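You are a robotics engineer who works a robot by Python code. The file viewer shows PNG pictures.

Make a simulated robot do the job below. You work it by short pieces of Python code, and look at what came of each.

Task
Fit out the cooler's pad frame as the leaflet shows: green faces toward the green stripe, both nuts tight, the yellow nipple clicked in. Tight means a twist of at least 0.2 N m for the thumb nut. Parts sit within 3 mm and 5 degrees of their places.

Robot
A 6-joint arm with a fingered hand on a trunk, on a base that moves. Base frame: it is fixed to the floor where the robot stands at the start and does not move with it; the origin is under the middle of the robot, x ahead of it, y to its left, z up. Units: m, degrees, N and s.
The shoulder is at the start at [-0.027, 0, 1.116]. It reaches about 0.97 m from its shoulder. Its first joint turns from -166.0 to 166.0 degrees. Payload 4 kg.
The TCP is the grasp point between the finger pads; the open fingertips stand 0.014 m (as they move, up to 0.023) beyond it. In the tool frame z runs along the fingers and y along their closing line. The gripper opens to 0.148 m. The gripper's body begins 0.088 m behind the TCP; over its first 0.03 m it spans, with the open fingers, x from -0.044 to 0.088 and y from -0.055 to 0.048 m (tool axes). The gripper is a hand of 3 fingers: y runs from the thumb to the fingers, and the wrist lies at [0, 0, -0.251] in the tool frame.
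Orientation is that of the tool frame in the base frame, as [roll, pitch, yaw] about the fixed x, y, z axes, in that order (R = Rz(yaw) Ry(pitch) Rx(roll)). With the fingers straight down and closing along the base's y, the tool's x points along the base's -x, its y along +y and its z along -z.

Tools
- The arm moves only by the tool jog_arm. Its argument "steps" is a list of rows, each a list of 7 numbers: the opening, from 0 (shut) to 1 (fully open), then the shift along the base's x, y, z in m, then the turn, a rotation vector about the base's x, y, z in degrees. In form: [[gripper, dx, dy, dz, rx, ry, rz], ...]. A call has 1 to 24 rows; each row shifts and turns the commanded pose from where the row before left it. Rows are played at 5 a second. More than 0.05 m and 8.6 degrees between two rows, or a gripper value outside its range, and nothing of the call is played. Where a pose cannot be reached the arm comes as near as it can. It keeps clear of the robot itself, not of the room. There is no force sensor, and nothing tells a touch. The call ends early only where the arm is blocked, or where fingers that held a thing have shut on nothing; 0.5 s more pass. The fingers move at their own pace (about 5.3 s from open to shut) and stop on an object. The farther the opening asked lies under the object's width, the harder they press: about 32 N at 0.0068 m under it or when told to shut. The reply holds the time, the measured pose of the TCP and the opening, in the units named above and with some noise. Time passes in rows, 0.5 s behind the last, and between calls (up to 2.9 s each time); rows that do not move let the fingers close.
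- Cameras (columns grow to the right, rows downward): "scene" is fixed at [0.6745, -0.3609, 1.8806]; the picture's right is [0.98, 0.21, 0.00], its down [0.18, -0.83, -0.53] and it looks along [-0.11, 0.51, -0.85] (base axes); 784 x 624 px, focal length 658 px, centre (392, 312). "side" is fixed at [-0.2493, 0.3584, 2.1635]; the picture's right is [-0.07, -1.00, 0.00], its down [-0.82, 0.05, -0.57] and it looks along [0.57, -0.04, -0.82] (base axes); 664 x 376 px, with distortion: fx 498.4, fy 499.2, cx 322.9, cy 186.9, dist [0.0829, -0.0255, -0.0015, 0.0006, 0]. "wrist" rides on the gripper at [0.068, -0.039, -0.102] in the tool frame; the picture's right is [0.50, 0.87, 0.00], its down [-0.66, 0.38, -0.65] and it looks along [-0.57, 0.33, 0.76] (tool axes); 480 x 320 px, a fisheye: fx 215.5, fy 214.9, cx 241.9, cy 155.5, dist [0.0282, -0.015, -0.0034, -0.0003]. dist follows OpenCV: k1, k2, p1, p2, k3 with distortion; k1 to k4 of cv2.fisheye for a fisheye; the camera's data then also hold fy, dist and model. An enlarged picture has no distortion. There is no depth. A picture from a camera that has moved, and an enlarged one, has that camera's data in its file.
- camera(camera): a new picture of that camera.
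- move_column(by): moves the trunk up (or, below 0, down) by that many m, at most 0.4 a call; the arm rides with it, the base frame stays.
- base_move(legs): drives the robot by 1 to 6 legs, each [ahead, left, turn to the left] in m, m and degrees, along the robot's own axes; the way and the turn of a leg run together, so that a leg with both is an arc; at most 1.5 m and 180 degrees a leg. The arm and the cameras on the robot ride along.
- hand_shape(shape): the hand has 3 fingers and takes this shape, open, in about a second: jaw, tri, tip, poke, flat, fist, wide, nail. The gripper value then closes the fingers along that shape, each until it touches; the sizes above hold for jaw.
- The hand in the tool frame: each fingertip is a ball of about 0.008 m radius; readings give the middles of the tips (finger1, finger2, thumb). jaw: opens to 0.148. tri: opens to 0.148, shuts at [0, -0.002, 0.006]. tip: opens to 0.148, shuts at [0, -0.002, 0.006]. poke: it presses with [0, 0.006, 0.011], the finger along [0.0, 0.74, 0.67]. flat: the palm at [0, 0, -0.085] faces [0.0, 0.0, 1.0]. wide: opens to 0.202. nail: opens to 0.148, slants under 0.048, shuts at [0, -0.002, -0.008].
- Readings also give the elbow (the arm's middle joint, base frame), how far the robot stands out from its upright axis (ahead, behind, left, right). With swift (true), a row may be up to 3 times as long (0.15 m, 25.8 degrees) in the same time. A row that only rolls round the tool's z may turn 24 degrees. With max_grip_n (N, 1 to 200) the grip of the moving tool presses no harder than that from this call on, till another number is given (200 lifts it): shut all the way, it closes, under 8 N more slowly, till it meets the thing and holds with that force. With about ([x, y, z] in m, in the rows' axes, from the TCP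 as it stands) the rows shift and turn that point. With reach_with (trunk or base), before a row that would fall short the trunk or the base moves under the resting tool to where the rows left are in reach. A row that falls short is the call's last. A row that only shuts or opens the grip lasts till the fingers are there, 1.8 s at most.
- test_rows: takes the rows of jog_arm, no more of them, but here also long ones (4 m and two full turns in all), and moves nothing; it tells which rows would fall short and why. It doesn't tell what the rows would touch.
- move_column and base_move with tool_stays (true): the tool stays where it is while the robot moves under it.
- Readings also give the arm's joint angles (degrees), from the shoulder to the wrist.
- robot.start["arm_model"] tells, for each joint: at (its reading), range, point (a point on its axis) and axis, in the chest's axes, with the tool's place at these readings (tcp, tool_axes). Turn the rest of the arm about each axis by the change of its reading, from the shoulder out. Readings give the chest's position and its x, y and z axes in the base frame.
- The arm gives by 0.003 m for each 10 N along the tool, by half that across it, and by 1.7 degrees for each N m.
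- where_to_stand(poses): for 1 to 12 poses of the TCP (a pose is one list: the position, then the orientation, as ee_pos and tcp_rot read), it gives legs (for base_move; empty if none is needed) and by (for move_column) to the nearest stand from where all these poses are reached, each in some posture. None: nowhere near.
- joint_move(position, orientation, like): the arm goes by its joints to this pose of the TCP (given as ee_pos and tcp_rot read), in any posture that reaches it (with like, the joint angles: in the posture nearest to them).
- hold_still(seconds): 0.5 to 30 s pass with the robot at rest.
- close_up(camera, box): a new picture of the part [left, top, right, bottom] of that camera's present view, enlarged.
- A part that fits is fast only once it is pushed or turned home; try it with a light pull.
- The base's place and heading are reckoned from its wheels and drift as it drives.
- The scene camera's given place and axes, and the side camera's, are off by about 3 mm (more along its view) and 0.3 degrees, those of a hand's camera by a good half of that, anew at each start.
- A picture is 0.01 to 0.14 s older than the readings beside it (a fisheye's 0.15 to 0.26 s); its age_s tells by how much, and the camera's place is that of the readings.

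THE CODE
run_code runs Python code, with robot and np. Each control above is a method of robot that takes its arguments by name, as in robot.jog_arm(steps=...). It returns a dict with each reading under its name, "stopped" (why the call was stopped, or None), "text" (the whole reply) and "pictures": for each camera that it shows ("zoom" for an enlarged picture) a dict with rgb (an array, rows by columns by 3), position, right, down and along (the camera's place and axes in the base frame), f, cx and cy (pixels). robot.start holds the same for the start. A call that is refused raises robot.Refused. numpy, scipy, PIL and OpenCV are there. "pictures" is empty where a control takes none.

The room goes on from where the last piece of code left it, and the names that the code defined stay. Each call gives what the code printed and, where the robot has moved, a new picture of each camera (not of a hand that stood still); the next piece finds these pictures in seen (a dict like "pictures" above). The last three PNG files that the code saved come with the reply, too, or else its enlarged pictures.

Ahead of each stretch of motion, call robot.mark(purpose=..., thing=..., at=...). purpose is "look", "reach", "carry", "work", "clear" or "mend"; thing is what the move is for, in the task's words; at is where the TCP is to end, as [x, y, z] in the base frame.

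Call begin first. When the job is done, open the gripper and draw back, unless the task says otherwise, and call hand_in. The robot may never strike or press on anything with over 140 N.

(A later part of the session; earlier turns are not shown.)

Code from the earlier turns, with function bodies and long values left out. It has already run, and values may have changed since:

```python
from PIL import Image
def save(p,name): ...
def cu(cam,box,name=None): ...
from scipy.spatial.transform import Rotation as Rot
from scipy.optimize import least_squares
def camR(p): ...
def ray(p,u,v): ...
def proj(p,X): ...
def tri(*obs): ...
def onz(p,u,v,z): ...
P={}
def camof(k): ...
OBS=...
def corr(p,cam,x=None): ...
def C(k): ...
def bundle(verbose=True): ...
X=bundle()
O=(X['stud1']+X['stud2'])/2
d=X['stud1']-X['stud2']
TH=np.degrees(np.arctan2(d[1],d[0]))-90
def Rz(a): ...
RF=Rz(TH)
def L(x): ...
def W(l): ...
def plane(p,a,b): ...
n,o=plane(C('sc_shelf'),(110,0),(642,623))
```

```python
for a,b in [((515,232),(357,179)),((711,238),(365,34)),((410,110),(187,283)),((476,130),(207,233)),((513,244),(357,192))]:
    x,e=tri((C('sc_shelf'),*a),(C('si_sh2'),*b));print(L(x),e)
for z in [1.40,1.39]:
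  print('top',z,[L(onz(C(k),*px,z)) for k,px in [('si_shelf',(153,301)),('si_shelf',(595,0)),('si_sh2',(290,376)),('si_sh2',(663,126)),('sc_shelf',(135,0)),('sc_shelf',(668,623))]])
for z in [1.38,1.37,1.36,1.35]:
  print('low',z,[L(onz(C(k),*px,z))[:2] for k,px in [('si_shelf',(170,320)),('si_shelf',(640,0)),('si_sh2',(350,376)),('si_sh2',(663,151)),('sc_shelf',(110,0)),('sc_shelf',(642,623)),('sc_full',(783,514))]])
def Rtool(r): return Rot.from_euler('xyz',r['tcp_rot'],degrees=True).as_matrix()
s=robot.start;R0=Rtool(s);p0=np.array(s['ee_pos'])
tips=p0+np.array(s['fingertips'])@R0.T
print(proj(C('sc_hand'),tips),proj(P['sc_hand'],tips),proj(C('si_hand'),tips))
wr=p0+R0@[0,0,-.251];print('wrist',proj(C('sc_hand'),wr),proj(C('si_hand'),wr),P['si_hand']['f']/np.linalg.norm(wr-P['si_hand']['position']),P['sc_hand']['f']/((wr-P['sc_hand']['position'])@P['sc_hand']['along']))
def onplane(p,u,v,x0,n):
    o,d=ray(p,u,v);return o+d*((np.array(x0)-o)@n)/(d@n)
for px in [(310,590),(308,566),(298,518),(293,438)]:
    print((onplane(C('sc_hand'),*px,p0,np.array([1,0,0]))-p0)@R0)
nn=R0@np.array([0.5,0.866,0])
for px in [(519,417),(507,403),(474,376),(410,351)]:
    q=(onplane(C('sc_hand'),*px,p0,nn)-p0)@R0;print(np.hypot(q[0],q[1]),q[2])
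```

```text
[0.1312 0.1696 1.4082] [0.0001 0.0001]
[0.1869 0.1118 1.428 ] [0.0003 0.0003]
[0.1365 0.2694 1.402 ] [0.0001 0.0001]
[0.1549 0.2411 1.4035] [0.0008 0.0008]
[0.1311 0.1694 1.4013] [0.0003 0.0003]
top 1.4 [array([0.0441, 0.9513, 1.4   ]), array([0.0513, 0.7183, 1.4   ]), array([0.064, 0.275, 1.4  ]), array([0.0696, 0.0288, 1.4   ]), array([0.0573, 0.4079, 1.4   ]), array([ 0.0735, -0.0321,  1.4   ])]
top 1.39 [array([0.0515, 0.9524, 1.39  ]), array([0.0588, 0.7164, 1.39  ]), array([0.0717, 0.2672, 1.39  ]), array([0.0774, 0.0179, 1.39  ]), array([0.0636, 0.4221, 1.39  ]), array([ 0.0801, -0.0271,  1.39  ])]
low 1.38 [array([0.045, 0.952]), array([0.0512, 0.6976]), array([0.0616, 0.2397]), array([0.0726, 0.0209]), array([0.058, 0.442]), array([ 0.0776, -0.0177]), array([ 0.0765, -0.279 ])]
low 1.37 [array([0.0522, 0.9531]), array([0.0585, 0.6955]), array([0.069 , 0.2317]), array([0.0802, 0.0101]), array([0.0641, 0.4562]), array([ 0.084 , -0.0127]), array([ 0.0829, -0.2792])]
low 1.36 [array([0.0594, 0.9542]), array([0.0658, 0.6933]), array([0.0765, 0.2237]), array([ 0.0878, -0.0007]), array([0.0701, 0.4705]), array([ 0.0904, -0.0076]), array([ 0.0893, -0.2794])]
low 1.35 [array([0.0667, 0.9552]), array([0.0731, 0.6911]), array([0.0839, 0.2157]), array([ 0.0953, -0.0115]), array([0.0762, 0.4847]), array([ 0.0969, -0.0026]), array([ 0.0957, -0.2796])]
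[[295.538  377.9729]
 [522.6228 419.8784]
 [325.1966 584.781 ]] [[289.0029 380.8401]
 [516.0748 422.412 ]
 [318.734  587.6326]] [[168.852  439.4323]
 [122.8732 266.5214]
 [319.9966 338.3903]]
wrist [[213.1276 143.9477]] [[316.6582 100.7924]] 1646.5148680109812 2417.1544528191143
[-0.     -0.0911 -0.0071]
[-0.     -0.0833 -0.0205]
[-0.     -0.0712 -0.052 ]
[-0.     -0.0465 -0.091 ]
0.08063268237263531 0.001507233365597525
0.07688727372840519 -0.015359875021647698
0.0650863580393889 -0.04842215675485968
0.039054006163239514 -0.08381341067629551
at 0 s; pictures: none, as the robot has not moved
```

```python
P['wr_full']=robot.camera(camera='wrist')['pictures']['wrist']
print('feet',[onz(C('sc_full'),*px,0.02) for px in [(226,480),(201,550)]])
for z in (0.0,0.15,0.3):
    print('purple',z,[L(onz(C('wr_full'),*px,z)) for px in [(268,65),(336,63)]],[L(onz(C('si_full'),*px,z)) for px in [(333,315)]],'bin',L(onz(C('wr_full'),232,72,z)))
def Rdown(yaw): # yaw: angle of tool y from +v, about world z
    return Rz(TH+yaw)@np.diag([-1.,1,-1])
def eul(R): return Rot.from_matrix(R).as_euler('xyz',degrees=True)
def pose(l,yaw=0): return [float(a) for a in list(W(l))+list(eul(Rdown(yaw)))]
keys=[pose([0.176,0.72,1.07]),pose([0.3,0.545,0.89]),pose([0.233,0.647,0.885]),pose([0,-0.157,1.09]),pose([0,-0.105,1.21]),pose([0,0.105,1.21]),pose([0.206,0.5,1.06])]
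r=robot.where_to_stand(poses=keys);print(r['text'])
r=robot.where_to_stand(poses=[keys[1],keys[0]]);print(r['text'])
for z in (1.047,):
  print('web',[L(onz(C('sc_div'),*px,z)) for px in [(251,91),(364,52),(382,72),(268,112)]])
print(L(tri((C('sc_div'),251,91),(C('si_div'),243,163))[0]))
print('post1 foot',[L(onz(C('sc_post1'),*px,0.8795)) for px in [(259.5,444),(294,506),(304,501.5),(426,419),(441,441.5),(450,437)]])
x=tri((C('sc_post1'),277.5,150),(C('si_post1'),221,148))[0];print(L(x))
print('post1 top',[L(onz(C('sc_post1'),*px,x[2])) for px in [(277.5,150),(302,195),(454,130),(429,87),(265,156),(303,226),(478,152),(440,82)]])
print('post2 top',[L(onz(C('sc_post2'),*px,x[2])) for px in [(403,250),(438,311),(610,221),(574,161),(373,220),(426,318),(567,120),(622,215)]])
a=cu('scene',[0,270,260,600],'a.png');b=cu('wrist',[190,0,400,120],'b.png');c=cu('scene',[530,335,660,470],'c.png')
```

```text
feet [array([0.0799, 0.1047, 0.02  ]), array([ 0.0798, -0.0929,  0.02  ])]
purple 0.0 [array([0.0364, 0.3091, 0.    ]), array([0.052 , 0.7544, 0.    ])] [array([0.0573, 0.2975, 0.    ])] bin [0.0533 0.0817 0.    ]
purple 0.15 [array([-0.0107,  0.2973,  0.15  ]), array([0.0031, 0.6917, 0.15  ])] [array([0.0171, 0.337 , 0.15  ])] bin [0.0043 0.0959 0.15  ]
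purple 0.3 [array([-0.0578,  0.2854,  0.3   ]), array([-0.0458,  0.6289,  0.3   ])] [array([-0.0231,  0.3765,  0.3   ])] bin [-0.0447  0.1101  0.3   ]
legs: [[0.3, 0.075, 0.0]]
by: 0.0
legs: [[0.15, 0.225, 0.0]]
by: 0.0
web [array([0.1557, 0.717 , 1.047 ]), array([0.1965, 0.7186, 1.047 ]), array([0.1975, 0.7071, 1.047 ]), array([0.1565, 0.7053, 1.047 ])]
[0.1561 0.7177 1.0465]
post1 foot [array([-0.0245,  0.1641,  0.8795]), array([-0.0243,  0.1428,  0.8795]), array([-0.0212,  0.1428,  0.8795]), array([0.021 , 0.1507, 0.8795]), array([0.0216, 0.1426, 0.8795]), array([0.0245, 0.1428, 0.8795])]
[-0.0206  0.1641  1.0406]
post1 top [array([-0.0208,  0.164 ,  1.0406]), array([-0.021 ,  0.15  ,  1.0406]), array([0.0209, 0.1502, 1.0406]), array([0.021 , 0.1639, 1.0406]), array([-0.0243,  0.1638,  1.0406]), array([-0.0246,  0.1422,  1.0406]), array([0.0233, 0.1421, 1.0406]), array([0.0242, 0.164 , 1.0406])]
post2 top [array([-0.0213, -0.1506,  1.0406]), array([-0.0212, -0.1643,  1.0406]), array([ 0.0206, -0.1643,  1.0406]), array([ 0.0206, -0.1505,  1.0406]), array([-0.0238, -0.1426,  1.0406]), array([-0.0242, -0.1644,  1.0406]), array([ 0.0239, -0.1426,  1.0406]), array([ 0.0235, -0.1643,  1.0406])]
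at 0 s; pictures: scene, wrist, side, a.png, b.png, c.png
```

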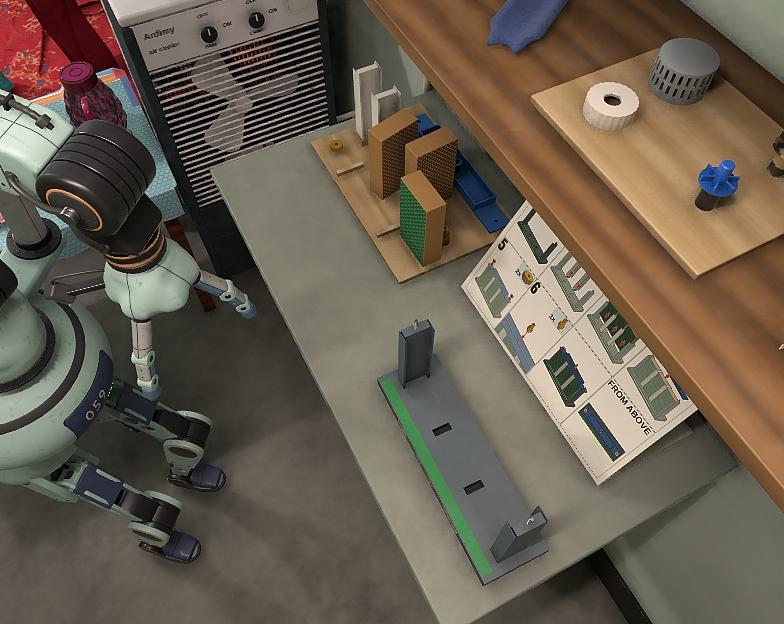

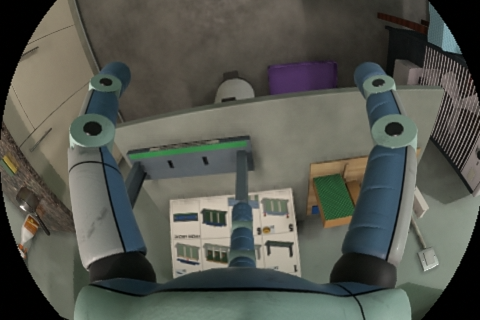

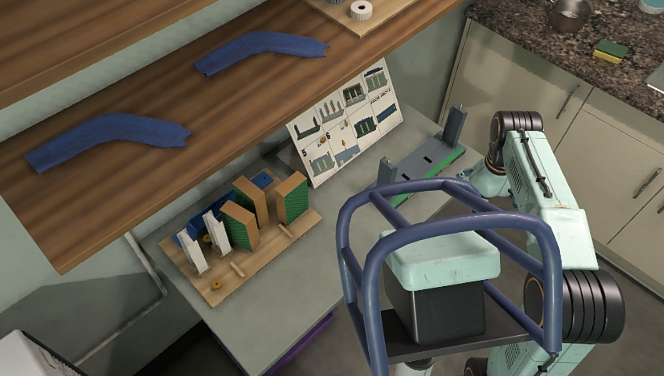

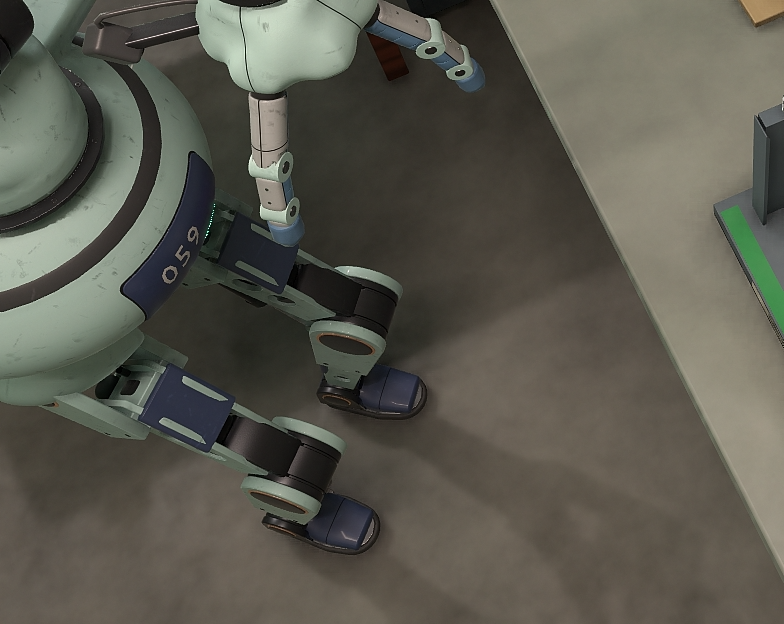

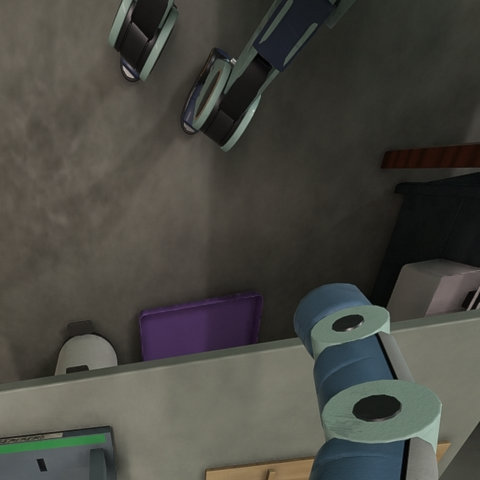

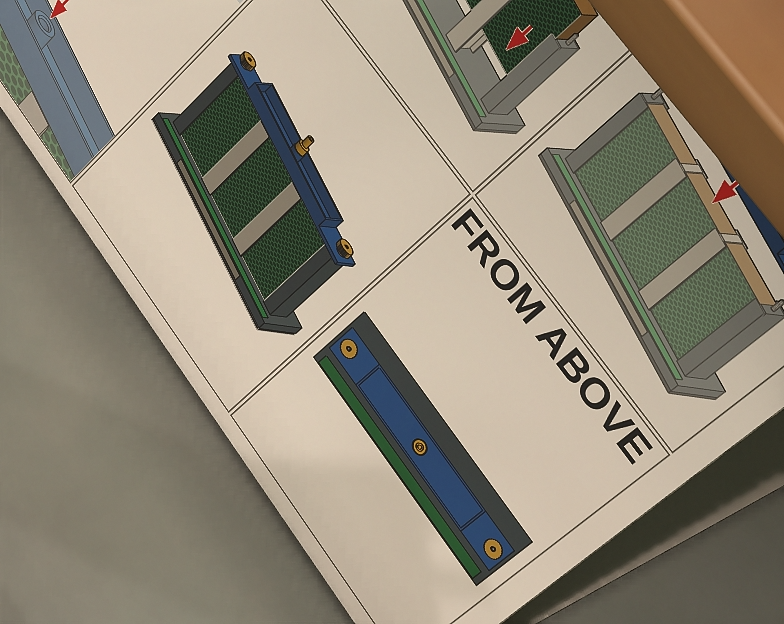

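```python
for z in (0.8,0.85,0.9): print('body front',onz(C('sc_full'),112,385,z))
LAST=robot.start
def show(r,full=False):
    global LAST
    LAST=r
    R=Rtool(r); Rl=RF.T@R
    yaw=np.degrees(np.arctan2(-Rl[0,1],Rl[1,1]))
    ft=np.array(r['fingertips'])
    print('t',r['time'],'L',L(r['ee_pos']),'yaw %.2f'%yaw,'zax',np.round(np.degrees(Rl[:2,2]),2),'w',r['grip_width'],'r',np.hypot(ft[:,0],ft[:,1]),'tz',ft[:,2],'stop',r['stopped'])
    print('   q',r['joint angles'])
    if full: print(r['text'])
robot.mark(purpose='reach',thing='first divider of the pad frame',at=[float(a) for a in W([0.179,0.642,1.03])])
r=robot.move_column(by=-0.12);show(r,True)
```

```text
body front [0.0675 0.0304 0.8   ]
body front [0.0956 0.0122 0.85  ]
body front [ 0.1236 -0.006   0.9   ]
t 2.0 L [-0.2976  0.193   1.0892] yaw -38.12 zax [-0.14 -0.02] w 0.1479 r [0.0816 0.082  0.082 ] tz [0.0063 0.0055 0.0052] stop None
   q [5.8, -11.5, 0.0, 101.7, 1.2, 78.6, -95.9]
time: 2.0
ee_pos: [0.3445, -0.0315, 1.0892]
tcp_rot: [-179.9, -0.1, 180.0]
grip_width: 0.1479
shape: jaw
fingertips: [[0.0707, 0.0407, 0.0063], [-0.071, 0.0411, 0.0055], [-0.0007, -0.082, 0.0052]]
joint angles: [5.8, -11.5, 0.0, 101.7, 1.2, 78.6, -95.9]
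elbow: [-0.0018, 0.0063, 1.3723]
trunk travel left (down, up): [-0.147, 0.17]
robot x, y, heading: [0.0022, 0.0002, 0.1]
stands out: [0.427, 0.316, 0.33, 0.26]
chest position: [-0.0672, -0.0003, 1.0037]
chest axes: [[0.9803, 0.0, -0.1975], [0.0, 1.0, 0.0], [0.1975, 0.0, 0.9803]]
at 2 s; pictures: scene, wrist, side
```

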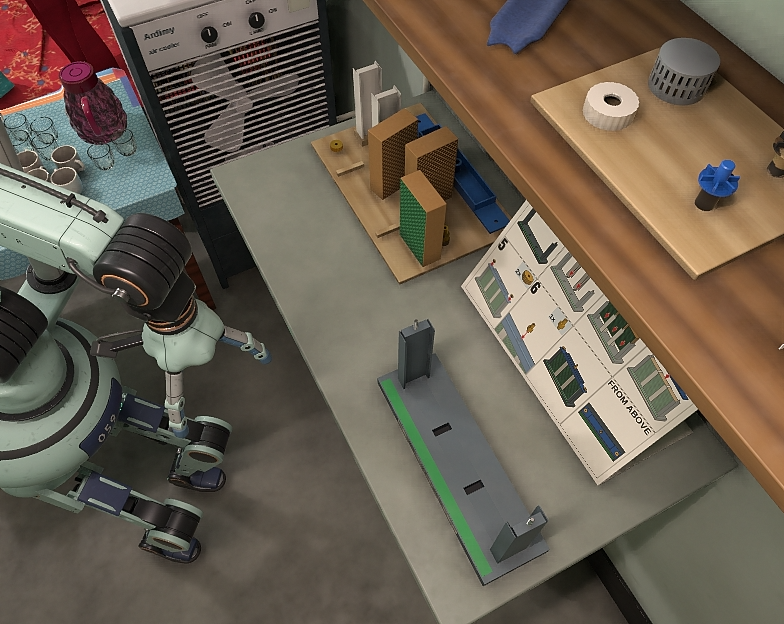

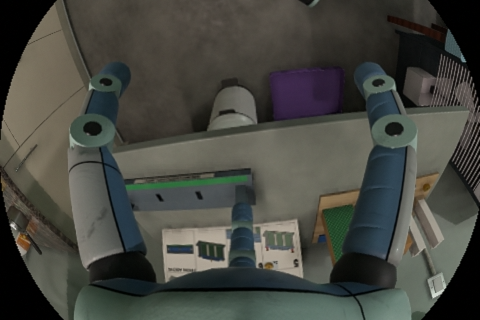

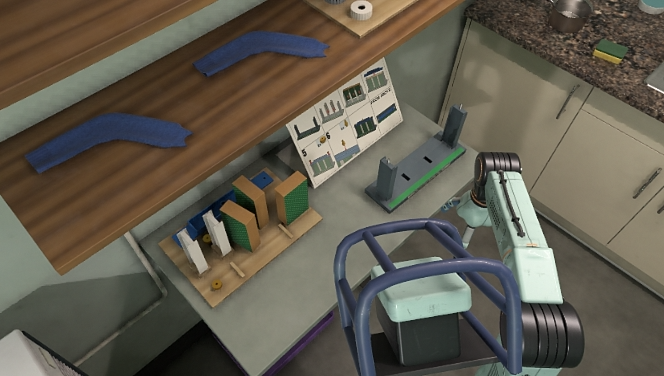

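```python
AM=robot.start['arm_model']
JI=[0,1,3,4,5,6]
def fk(q,chest):
    T=np.eye(4);Ts=[]
    for j,qq in zip(JI,q):
        a=np.array(AM['axis'][j]);a=a/np.linalg.norm(a);pt=np.array(AM['point'][j])
        R=Rot.from_rotvec(a*np.radians(qq-AM['at'][j])).as_matrix()
        M=np.eye(4);M[:3,:3]=R;M[:3,3]=pt-R@pt;T=T@M;Ts.append(chest@T)
    f=lambda T,p:T[:3,:3]@np.array(p)+T[:3,3]
    return f(Ts[-1],AM['tcp']),Ts[-1][:3,:3]@np.array(AM['tool_axes']).T,f(Ts[2],AM['point'][3]),f(Ts[2],AM['point'][4]),f(Ts[3],AM['point'][5])
def chestT(r):
    T=np.eye(4);T[:3,:3]=np.array(r['chest axes']).T;T[:3,3]=r['chest position'];return T
def qof(r): return np.array(r['joint angles'])[JI]
def ik(p,R,chest,q0):
    def f(q):
        a=fk(q,chest);return np.concatenate([a[0]-p,0.2*Rot.from_matrix(a[1]@R.T).as_rotvec()])
    s=least_squares(f,q0);return s.x,np.linalg.norm(s.fun)
def shelfd(x):
    l=L(x);du=max(0,(0.072-0.03*l[1])-l[0]);dz=max(0,1.375-l[2],l[2]-1.402);return np.hypot(du,dz)
def clear(q,chest):
    p,R,e,j4,w=fk(q,chest)
    fa=min(shelfd(w+(j4-w)*t) for t in np.linspace(0.1,1.5,30))
    ha=min(shelfd(p-R[:,2]*t) for t in np.linspace(0.09,0.251,10))
    return np.array([fa,shelfd(w),ha])
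print(fk(qof(LAST),chestT(LAST))[:3])
ch0=chestT(LAST)
KEY={'divA':([0.176,0.722,1.07],0),'divB':([0.179,0.642,1.07],0),'pad1':([0.163,0.56,1.055],15),'pad2':([0.206,0.5,1.055],6),'pad3':([0.138,0.40,1.055],-87),
'tray':([0.3,0.545,0.89],-90),'nut2':([0.233,0.647,0.885],0),'nut1':([0.097,0.708,0.885],0),'nip':([0.18,0.41,0.91],0),'bayfar':([0,-0.105,1.2],90),'baymid':([0,0,1.2],90),'baynear':([0,0.105,1.2],90),'stud2':([0,-0.157,1.09],0),'stud1':([0,0.157,1.09],0)}
for st in [(-0.31,0.33,0),(-0.29,0.31,0)]:
    B=np.eye(4);B[:3,:3]=Rz(TH+st[2]);B[:3,3]=W([st[0],st[1],0]);ch=B@ch0;print(st)
    for k,(l,y) in KEY.items():
        q,e=ik(W(l),Rdown(y),ch,qof(LAST));print(k,np.round(q),round(e,4),clear(q,ch))
P['wr_frame2']=cu('wrist',[120,140,270,230],'a.png')
P['wr_div2']=cu('wrist',[395,165,455,265],'b.png')
P['si_frame']=cu('side',[360,100,480,215],'c.png')
```

```text
(array([ 0.3436, -0.0313,  1.0897]), array([[-1.    ,  0.0003, -0.0021],
       [ 0.0003,  1.    ,  0.0007],
       [ 0.0021,  0.0007, -1.    ]]), array([-0.0003,  0.0035,  1.3722]))
(-0.31, 0.33, 0)
divA [-41.  49.  12.  -8. 109. -52.] 0.0038 [0.0636 0.0554 0.0552]
divB [-35.  30.  46.  -6.  94. -56.] 0.0 [0.0559 0.0543 0.054 ]
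pad1 [-28.  18.  68.  -5.  83. -77.] 0.0 [0.0552 0.0693 0.069 ]
pad2 [-19.  21.  62.  -4.  86. -77.] 0.0 [0.0574 0.0693 0.069 ]
pad3 [-10.   6.  86.  -2.  77.   7.] 0.0 [0.0502 0.0693 0.069 ]
tray [-20.  47.  43.  -4.  79.  20.] 0.0 [0.1826 0.2343 0.234 ]
nut2 [-30.  42.  54.  -6.  74. -58.] 0.0 [0.1696 0.2393 0.239 ]
nut1 [-43.  30.  80.  -9.  62. -44.] 0.0 [0.1634 0.2393 0.239 ]
nip [ -9.  18.  91.  -2.  59. -80.] 0.0 [0.1216 0.2143 0.214 ]
bayfar [  60.   31.   27.   11.  115. -235.] 0.0 [0.0951 0.0896 0.0752]
baymid [  53.   10.   61.    9.  102. -230.] 0.0 [0.0967 0.0869 0.072 ]
baynear [  42.   -3.   76.    8.   98. -220.] 0.0 [0.0974 0.0844 0.0689]
stud2 [  61.   31.   48.   10.   95. -149.] 0.0 [0.0953 0.084  0.0839]
stud1 [  32.   -9.  101.    6.   79. -123.] 0.0 [0.0913 0.0755 0.0754]
(-0.29, 0.31, 0)
divA [-44.  49.  12.  -8. 110. -50.] 0.0018 [0.0629 0.0548 0.0545]
divB [-38.  29.  49.  -7.  93. -53.] 0.0 [0.0554 0.0543 0.054 ]
pad1 [-31.  17.  71.  -6.  82. -74.] 0.0 [0.0525 0.0693 0.069 ]
pad2 [-22.  19.  66.  -4.  84. -74.] 0.0 [0.0528 0.0693 0.069 ]
pad3 [-13.   3.  89.  -3.  76.  10.] 0.0 [0.0485 0.0693 0.069 ]
tray [-22.  44.  50.  -4.  76.  22.] 0.0 [0.1649 0.2343 0.234 ]
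nut2 [-33.  41.  57.  -6.  72. -56.] 0.0 [0.16   0.2393 0.239 ]
nut1 [-46.  30.  81.  -9.  62. -40.] 0.0 [0.1578 0.2393 0.239 ]
nip [-12.  16.  95.  -3.  58. -77.] 0.0 [0.1151 0.2143 0.214 ]
bayfar [  61.   22.   44.   10.  108. -237.] 0.0 [0.0961 0.0896 0.0752]
baymid [  53.    5.   68.    9.  100. -231.] 0.0 [0.0969 0.0869 0.072 ]
baynear [  41.   -8.   82.    8.   97. -220.] 0.0 [0.0976 0.0844 0.0689]
stud2 [  61.   25.   59.   10.   91. -151.] 0.0 [0.0942 0.084  0.0839]
stud1 [  31.  -14.  105.    6.   79. -122.] 0.0 [0.0915 0.0755 0.0754]
at 2 s; pictures: a.png, b.png, c.png
```

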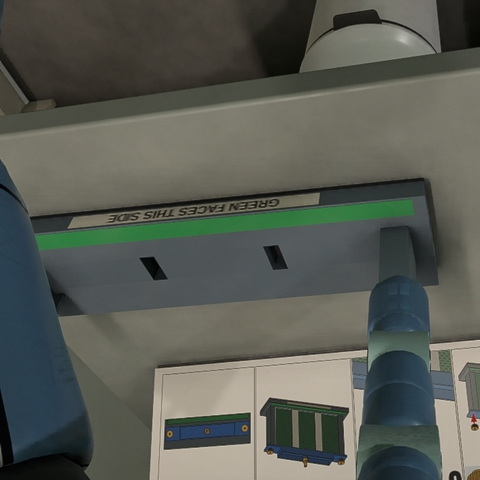

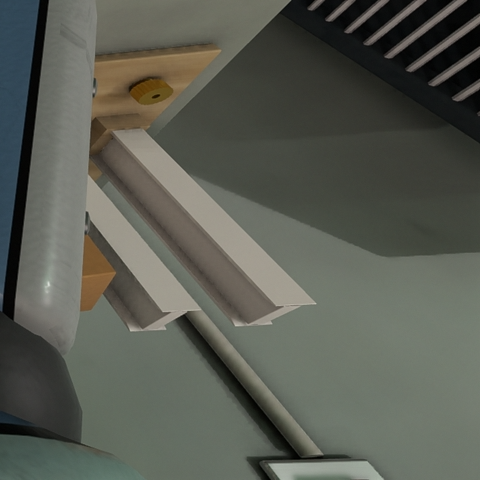

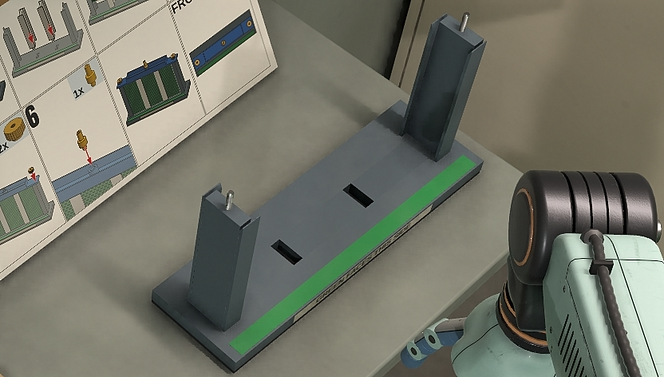

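```python
OBS['bNL']+= [('wr_frame2',425,194),('si_frame',235,361.5)]
OBS['bFL']+= [('wr_frame2',438,286),('si_frame',152,290)]
OBS['s2a']+= [('wr_frame2',154,256.5)];OBS['s2b']+= [('wr_frame2',167,279)];OBS['s2c']+= [('wr_frame2',153.5,280.5)];OBS['s2d']+= [('wr_frame2',140,258)]
OBS['s1a']+= [('wr_frame2',278,245),('si_frame',294,265.5)];OBS['s1b']+= [('wr_frame2',287.5,268.5)];OBS['s1c']+= [('wr_frame2',272.5,270)];OBS['s1d']+= [('wr_frame2',263,246.5),('si_frame',303,258.5)]
OBS['dA1']+= [('wr_div2',317,304)];OBS['dA2']+= [('wr_div2',277,307)];OBS['dB1']+= [('wr_div2',202,310)];OBS['nut1']+= [('wr_div2',155,96)]
X=bundle()
print([ (n,L(X[n])) for n in ['stud1','stud2','s1a','dA1','dB1']])
def test(targets,B):
    Bi=np.linalg.inv(B);p=np.array(LAST['ee_pos']);R=Rtool(LAST);rows=[]
    for l,y in targets:
        p2=Bi[:3,:3]@W(l)+Bi[:3,3];R2=Bi[:3,:3]@Rdown(y)
        rows.append([1.0]+list(map(float,p2-p))+list(map(float,Rot.from_matrix(R2@R.T).as_rotvec(degrees=True))));p,R=p2,R2
    print(robot.test_rows(steps=rows)['text'])
B=np.eye(4);B[:3,:3]=Rz(TH);B[:3,3]=W([-0.28,0.335,0])
test([KEY['divB'],KEY['divA'],KEY['nut1'],KEY['nut2'],KEY['tray']],B)
test([([0,0.1,1.2],-90),([0,-0.105,1.21],-90),([0,-0.157,1.09],-90)],B)
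print('cage',[onz(corr(seen['side'],'side'),336,245,z) for z in (1.4,1.5,1.6)])
```

```text
scene [-2.7503  0.1872  0.2835] [-0.2352 -0.03   -0.1165]
side [-1.8548  0.4311 -2.9222] [-0.0561 -0.1208 -0.0096]
wrist [-0.7681  0.4246  1.7491] [ 0.0954 -0.1484 -0.1859]
stud1 [0.6025 0.1221 1.0611] [[-0.3, 0.3], [-0.6, -0.6]]
stud2 [ 0.7967 -0.1257  1.0614] [[0.0, -0.0], [0.0, 0.0]]
bNR [ 0.7672 -0.1782  0.8772] [[0.4, -0.4], [0.3, 1.3], [-2.1, 0.1]]
bFR [ 0.8546 -0.1105  0.8771] [[-0.0, 0.0], [-0.1, -0.1]]
bNL [0.5451 0.1063 0.8763] [[0.1, 0.1], [-1.5, 0.4], [0.8, 1.0], [0.2, 1.9]]
bFL [0.6321 0.1737 0.8775] [[0.1, -0.1], [-1.2, 0.1], [1.3, -0.7], [0.5, -0.4]]
s2a [ 0.7158 -0.0481  0.8783] [[-0.2, 0.2], [-0.5, -0.2], [-0.8, 0.3], [0.7, 0.2]]
s2b [ 0.74   -0.0291  0.8782] [[0.0, 0.2], [0.3, 0.2], [-0.9, 0.6], [2.2, 0.4]]
s2c [ 0.7479 -0.0388  0.878 ] [[0.1, 0.0], [0.5, 0.0], [-0.9, 0.2], [1.8, 0.0]]
s2d [ 0.7238 -0.0576  0.8776] [[0.0, -0.2], [0.1, -0.2], [-1.3, -0.2], [0.7, -0.4]]
s1a [0.6516 0.0342 0.8777] [[-0.1, 0.1], [-0.9, 0.1], [1.1, 0.0], [-0.1, -0.3]]
s1b [0.6759 0.0533 0.8775] [[-0.2, 0.3], [-0.3, -0.4], [-1.0, 0.2], [1.6, 0.1]]
s1c [0.6835 0.0432 0.8777] [[0.1, -0.1], [0.5, -0.1], [-1.0, -0.2], [1.8, -0.1]]
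s1d [0.6594 0.0244 0.8775] [[-0.1, 0.1], [-1.6, 0.3], [1.1, -0.2], [-0.4, -0.3]]
dA1 [0.3713 0.6654 1.0414] [[-0.1, 0.0], [-0.1, 0.1], [-0.2, 0.3]]
dA2 [0.3889 0.644  1.0421] [[0.1, 0.3], [-0.2, -0.1], [0.3, 0.2]]
dA3 [0.4256 0.6742 1.043 ] [[-0.0, 0.0], [-0.1, -0.1]]
dA4 [0.4078 0.6956 1.042 ] [[0.3, -0.3], [0.6, 0.7]]
dB1 [0.4227 0.6036 1.0419] [[-0.0, 0.0], [-0.1, 0.4], [-0.4, 0.6]]
dB2 [0.4402 0.5817 1.0426] [[-0.2, 0.2], [-0.3, -0.4]]
dB3 [0.4772 0.6123 1.0426] [[0.1, -0.1], [0.2, 0.2]]
dB4 [0.4594 0.6342 1.0419] [[0.3, -0.3], [0.5, 0.7]]
p1a [0.4342 0.5238 1.0247] [[-0.5, 0.4], [-0.9, -1.1]]
p1b [0.4883 0.5951 1.0248] [[-0.2, 0.2], [-0.4, -0.5]]
p1c [0.5186 0.5716 1.0252] [[0.3, -0.2], [0.5, 0.6]]
p1d [0.4657 0.4997 1.0254] [[0.2, -0.1], [0.3, 0.4]]
p2a [0.5088 0.5023 1.026 ] [[-0.0, 0.0], [-0.1, -0.1]]
p2b [0.5723 0.5645 1.0251] [[0.0, -0.0], [0.1, 0.1]]
p2c [0.5998 0.5368 1.0254] [[0.1, -0.1], [0.2, 0.3]]
p2d [0.536  0.4739 1.0255] [[0.2, -0.2], [0.3, 0.4]]
p3a [0.517  0.421  1.0265] [[-0.2, 0.1], [-0.3, -0.3]]
p3b [0.5463 0.4467 1.0256] [[-0.1, 0.1], [-0.2, -0.3]]
p3c [0.6049 0.3796 1.0257] [[0.0, -0.4], [0.2, 0.1], [-0.6, -0.4]]
p3d [0.5759 0.3535 1.0257] [[-0.2, -0.4], [-0.1, -0.3], [-1.2, -0.8]]
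p3bot [0.5759 0.3544 0.867 ] [[-0.6, -0.2], [-1.4, -1.3], [-2.8, -1.1]]
p3bot2 [0.5166 0.4214 0.8673] [[0.1, -0.4], [0.3, -0.2], [-0.3, -1.1]]
nut1 [0.3386 0.6176 0.8813] [[0.5, 0.8], [-0.1, 0.3], [1.8, 0.8]]
trayh [0.6961 0.4895 0.8728] [[-0.1, 0.0], [-0.1, -0.5], [0.2, -0.5]]
trayc [0.6884 0.4593 0.8704] [[0.2, 0.1], [0.3, 0.5], [0.7, 0.6]]
[('stud1', array([0.0001, 0.1547, 1.0611])), ('stud2', array([-0.    , -0.1602,  1.0614])), ('s1a', array([-0.0155,  0.0551,  0.8777])), ('dA1', array([0.1536, 0.7248, 1.0414])), ('dB1', array([0.1559, 0.6444, 1.0419]))]
every row is in reach
fingertips at the last pose, as now bent (base frame): [[0.621, 0.281, 0.884], [0.621, 0.139, 0.884], [0.498, 0.21, 0.884]]
every row is in reach
fingertips at the last pose, as now bent (base frame): [[0.321, -0.421, 1.084], [0.321, -0.563, 1.084], [0.198, -0.492, 1.084]]
cage [array([0.1588, 0.3125, 1.4   ]), array([0.1053, 0.3187, 1.5   ]), array([0.0517, 0.325 , 1.6   ])]
at 2 s; pictures: scene, wrist, side
```

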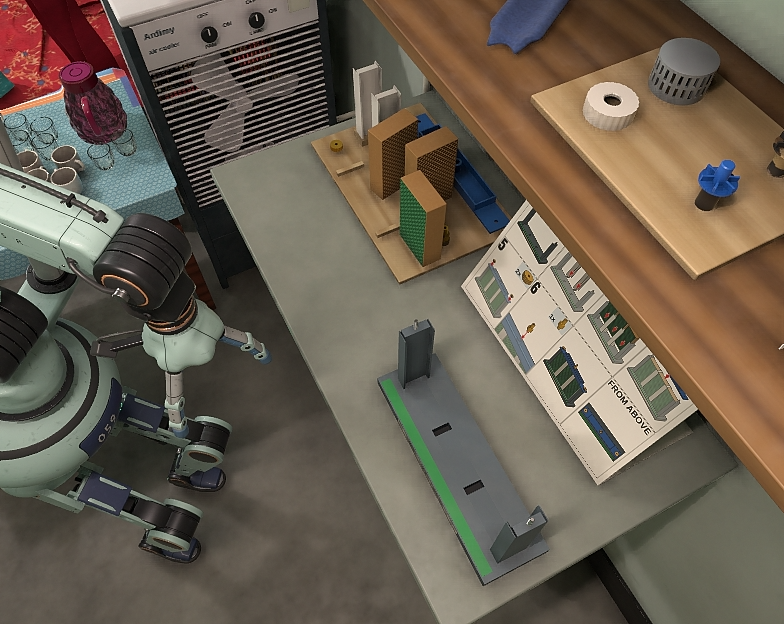

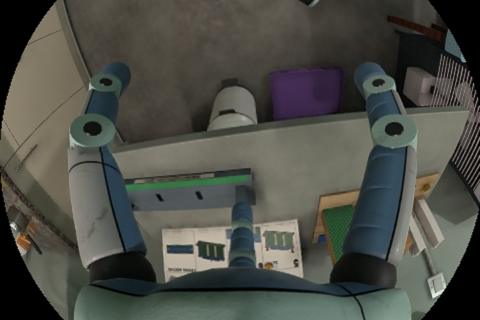

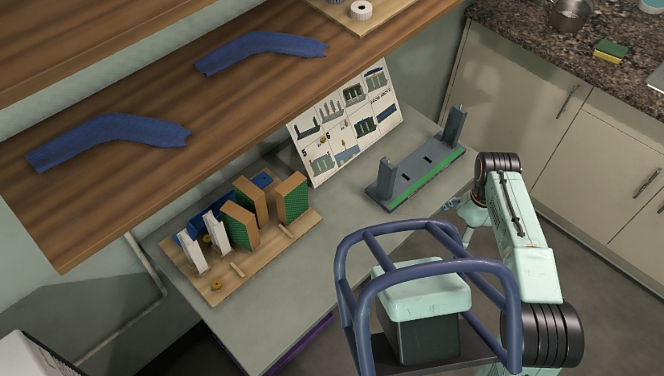

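```python
from PIL import ImageDraw
def overlay(p,polys,name,scale=1,pts=(),crop=None):
    im=Image.fromarray(p['rgb']).convert('RGB')
    if scale!=1: im=im.resize((int(im.width*scale),int(im.height*scale)),Image.LANCZOS)
    d=ImageDraw.Draw(im)
    for poly,col in polys:
        uv=(proj(p,poly)+0.5)*scale-0.5;d.line([tuple(a) for a in uv],fill=col,width=1)
    for x,col in pts:
        u,v=(proj(p,x)[0]+0.5)*scale-0.5;d.line([(u-4,v),(u+4,v)],fill=col);d.line([(u,v-4),(u,v+4)],fill=col)
    if crop: im=im.crop(crop)
    im.save(name)
p=corr(cu('scene',[0,150,240,340]),'scene')
tc,R,e,j4,w=fk(qof(LAST),chestT(LAST));ax=(j4-w)/np.linalg.norm(j4-w);sd=np.cross([0,0,1],ax);sd/=np.linalg.norm(sd);up=np.cross(ax,sd)
polys=[([w+ax*t+sd*a*0.04+up*b*0.04 for a,b in [(1,1),(1,-1),(-1,-1),(-1,1),(1,1)]],'red') for t in (0.05,0.1,0.15)]
polys+=[([w+sd*s+0.04*(np.cos(a)*ax+np.sin(a)*up) for a in np.linspace(0,6.29,40)],'yellow') for s in (-0.043,0.043)]
overlay(p,polys,'a.png')
p=corr(cu('side',[440,140,580,310]),'side');overlay(p,polys,'b.png',2)
```

```text
at 2 s; pictures: a.png, b.png
```

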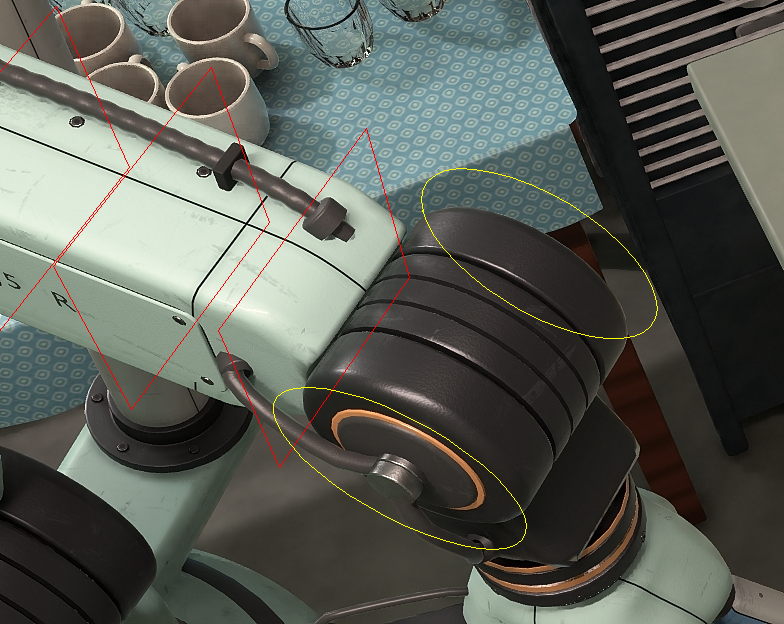

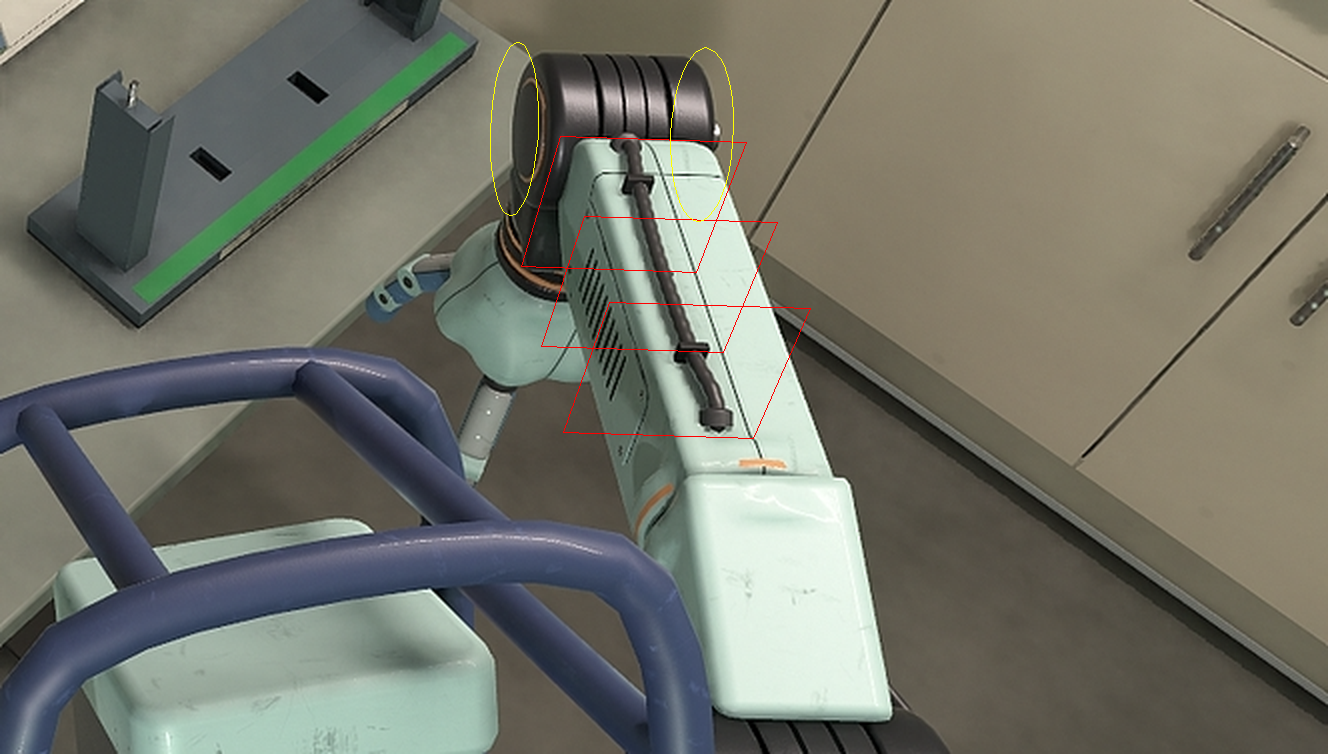

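```python
robot.mark(purpose='reach',thing='first divider of the pad frame',at=[float(a) for a in W([0.179,0.642,1.03])])
r=robot.jog_arm(steps=[[0.34,0,0.004,-0.005,0,0,0],[0.34,0,0.008,-0.009,0,0,0],[0.34,0,0.008,-0.009,0,0,0],[0.34,0,0.004,-0.004,0,0,0]]);show(r)
tgt=W([-0.285,0.335,0]);x,y,h=r['robot x, y, heading'];th=np.radians(TH-h)
dd=Rz(-h-np.degrees(th)/2)@(tgt-[x,y,0])/(np.sin(th/2)/(th/2));print(dd,tgt)
r=robot.base_move(legs=[[float(dd[0]),float(dd[1]),float(np.degrees(th))]]);show(r,True)
print(L(r['robot x, y, heading'][:2]+[0]))
```

```text
t 3.3 L [-0.283   0.2115  1.0619] yaw -38.12 zax [-0.14 -0.02] w 0.0842 r [0.0437 0.0437 0.0528] tz [0.0072 0.006  0.006 ] stop None
   q [1.5, -11.1, 0.0, 105.9, 0.3, 74.0, -91.5]
[ 0.2839 -0.0037  0.    ] [0.2668 0.088  0.    ]
t 6.1 L [0.0585 0.3238 1.0615] yaw -0.52 zax [-0.1  0. ] w 0.0501 r [0.033  0.0328 0.0334] tz [0.0057 0.006  0.0052] stop None
   q [1.5, -11.1, 0.0, 105.9, 0.3, 74.0, -91.6]
time: 6.1
ee_pos: [0.544, 0.2912, 1.0615]
tcp_rot: [-180.0, -0.1, -142.4]
grip_width: 0.0501
shape: jaw
fingertips: [[0.0282, 0.0171, 0.0057], [-0.0284, 0.0164, 0.006], [-0.0006, -0.0334, 0.0052]]
joint angles: [1.5, -11.1, 0.0, 105.9, 0.3, 74.0, -91.6]
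elbow: [0.2665, 0.0881, 1.3738]
trunk travel left (down, up): [-0.147, 0.17]
robot x, y, heading: [0.2658, 0.0867, 37.4]
stands out: [0.41, 0.316, 0.33, 0.26]
chest position: [0.2152, 0.047, 1.0034]
chest axes: [[0.7762, 0.5988, -0.1975], [-0.6108, 0.7918, 0.0001], [0.1564, 0.1206, 0.9803]]
[-0.2866  0.3346  0.    ]
at 6 s; pictures: scene, wrist, side
```

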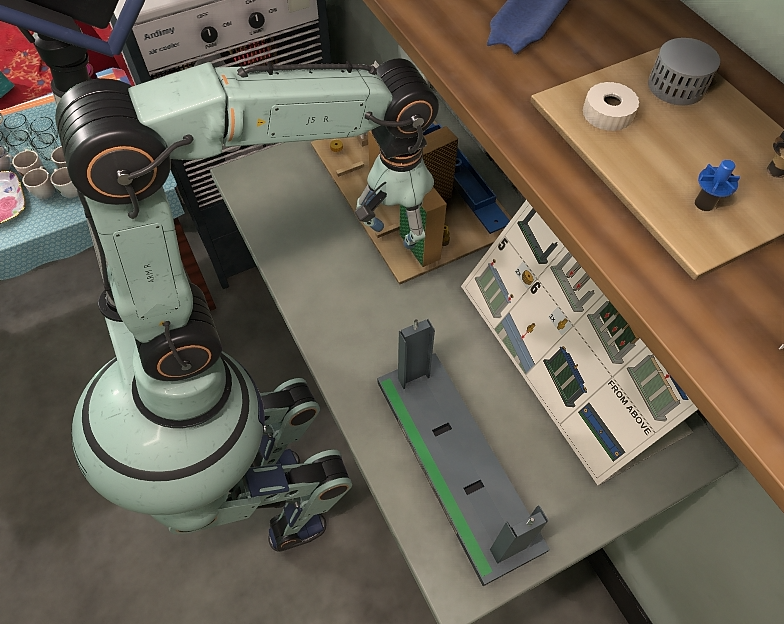

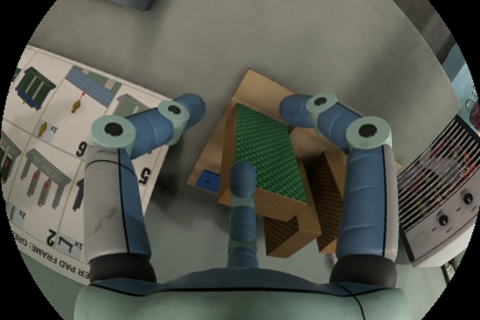

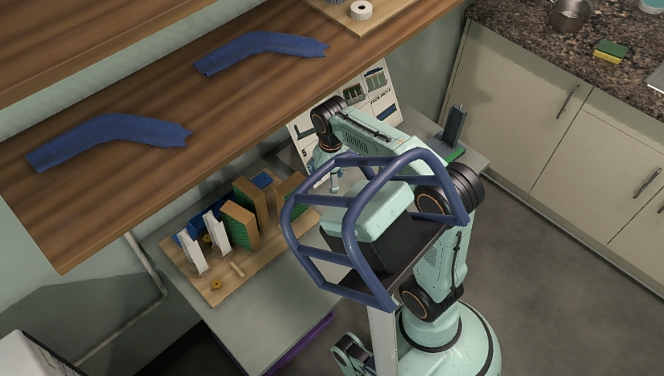

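```python
a=cu('wrist',[0,130,130,300]);Image.fromarray(a['rgb']).rotate(205,Image.BICUBIC).resize((900,900),Image.LANCZOS).save('a.png')
P['sc_hand2']=cu('scene',[335,165,465,269],'b.png')
P['wr_p3']=cu('wrist',[185,90,345,260]);Image.fromarray(P['wr_p3']['rgb']).resize((960,960),Image.LANCZOS).save('c.png')
```

```text
at 6 s; pictures: a.png, b.png, c.png
```

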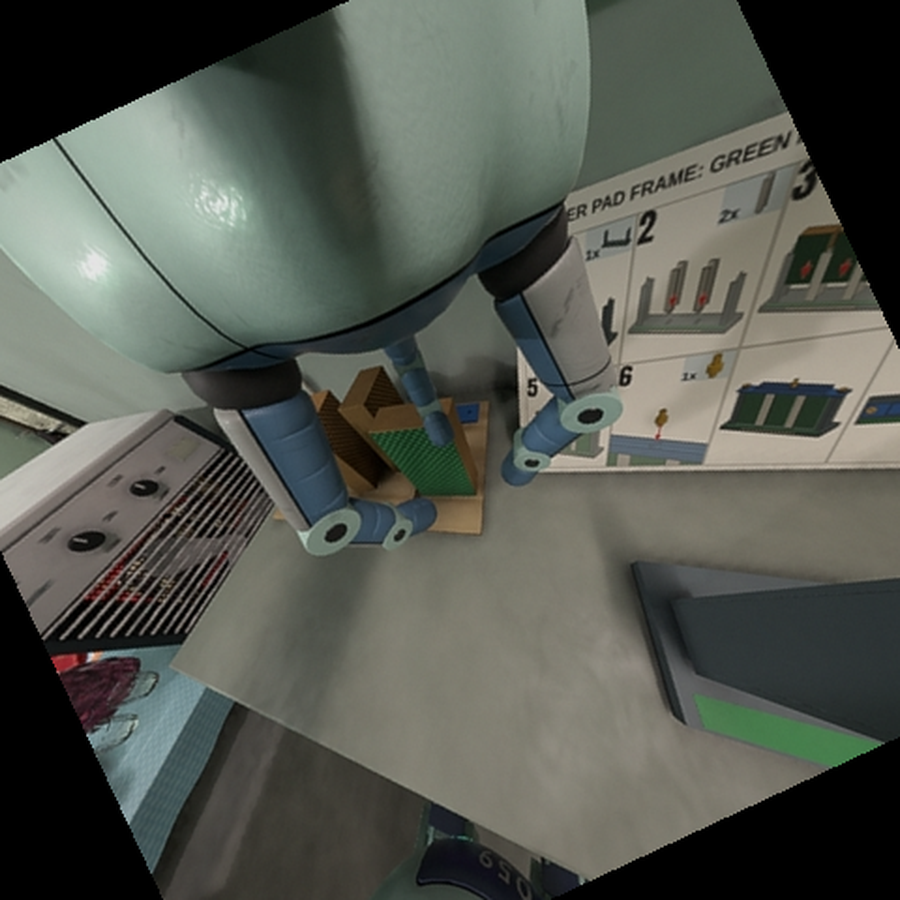

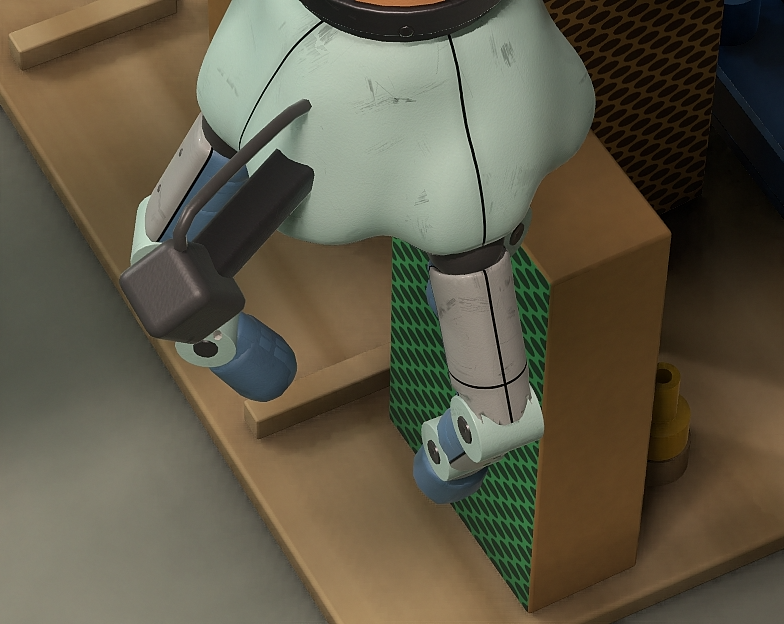

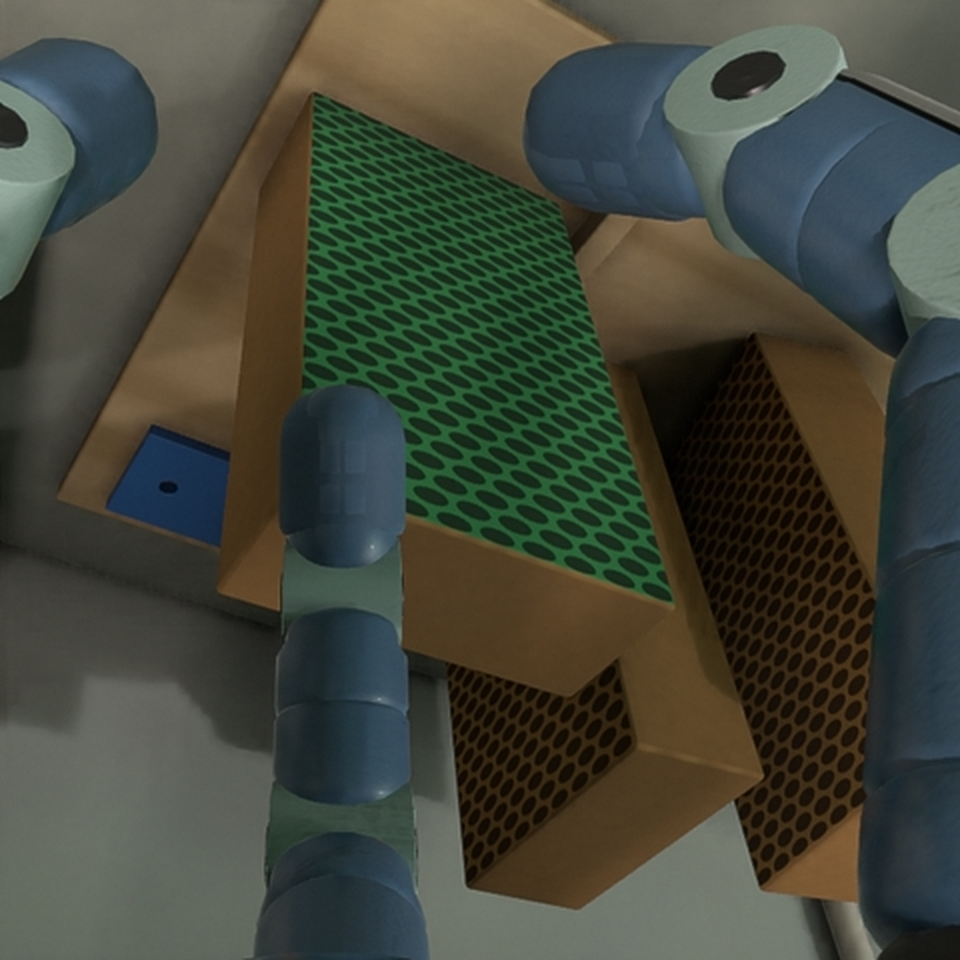

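```python
def big(p,name,s=2): Image.fromarray(p['rgb']).resize((int(p['rgb'].shape[1]*s),int(p['rgb'].shape[0]*s)),Image.LANCZOS).save(name)
P['wr_p3b']=cu('wrist',[60,0,200,40]);big(P['wr_p3b'],'a.png')
P['wr_p3c']=cu('wrist',[80,60,400,160]);big(P['wr_p3c'],'b.png')
P['si_hand2']=cu('side',[275,140,385,202]);big(P['si_hand2'],'c.png')
for i in range(4):
    r=robot.camera(camera='wrist');print(r['pictures']['wrist']['position'],r['pictures']['wrist']['along'],r.get('ee_pos'),r.get('tcp_rot'))
print(r['text'])
```

```text
[0.5149 0.218  1.1636] [ 0.2469  0.6028 -0.7587] None None
[0.5149 0.218  1.1636] [ 0.2469  0.6028 -0.7587] None None
[0.5149 0.218  1.1636] [ 0.2469  0.6028 -0.7587] None None
[0.5149 0.218  1.1636] [ 0.2469  0.6028 -0.7587] None None
taken
at 6 s; pictures: a.png, b.png, c.png
```

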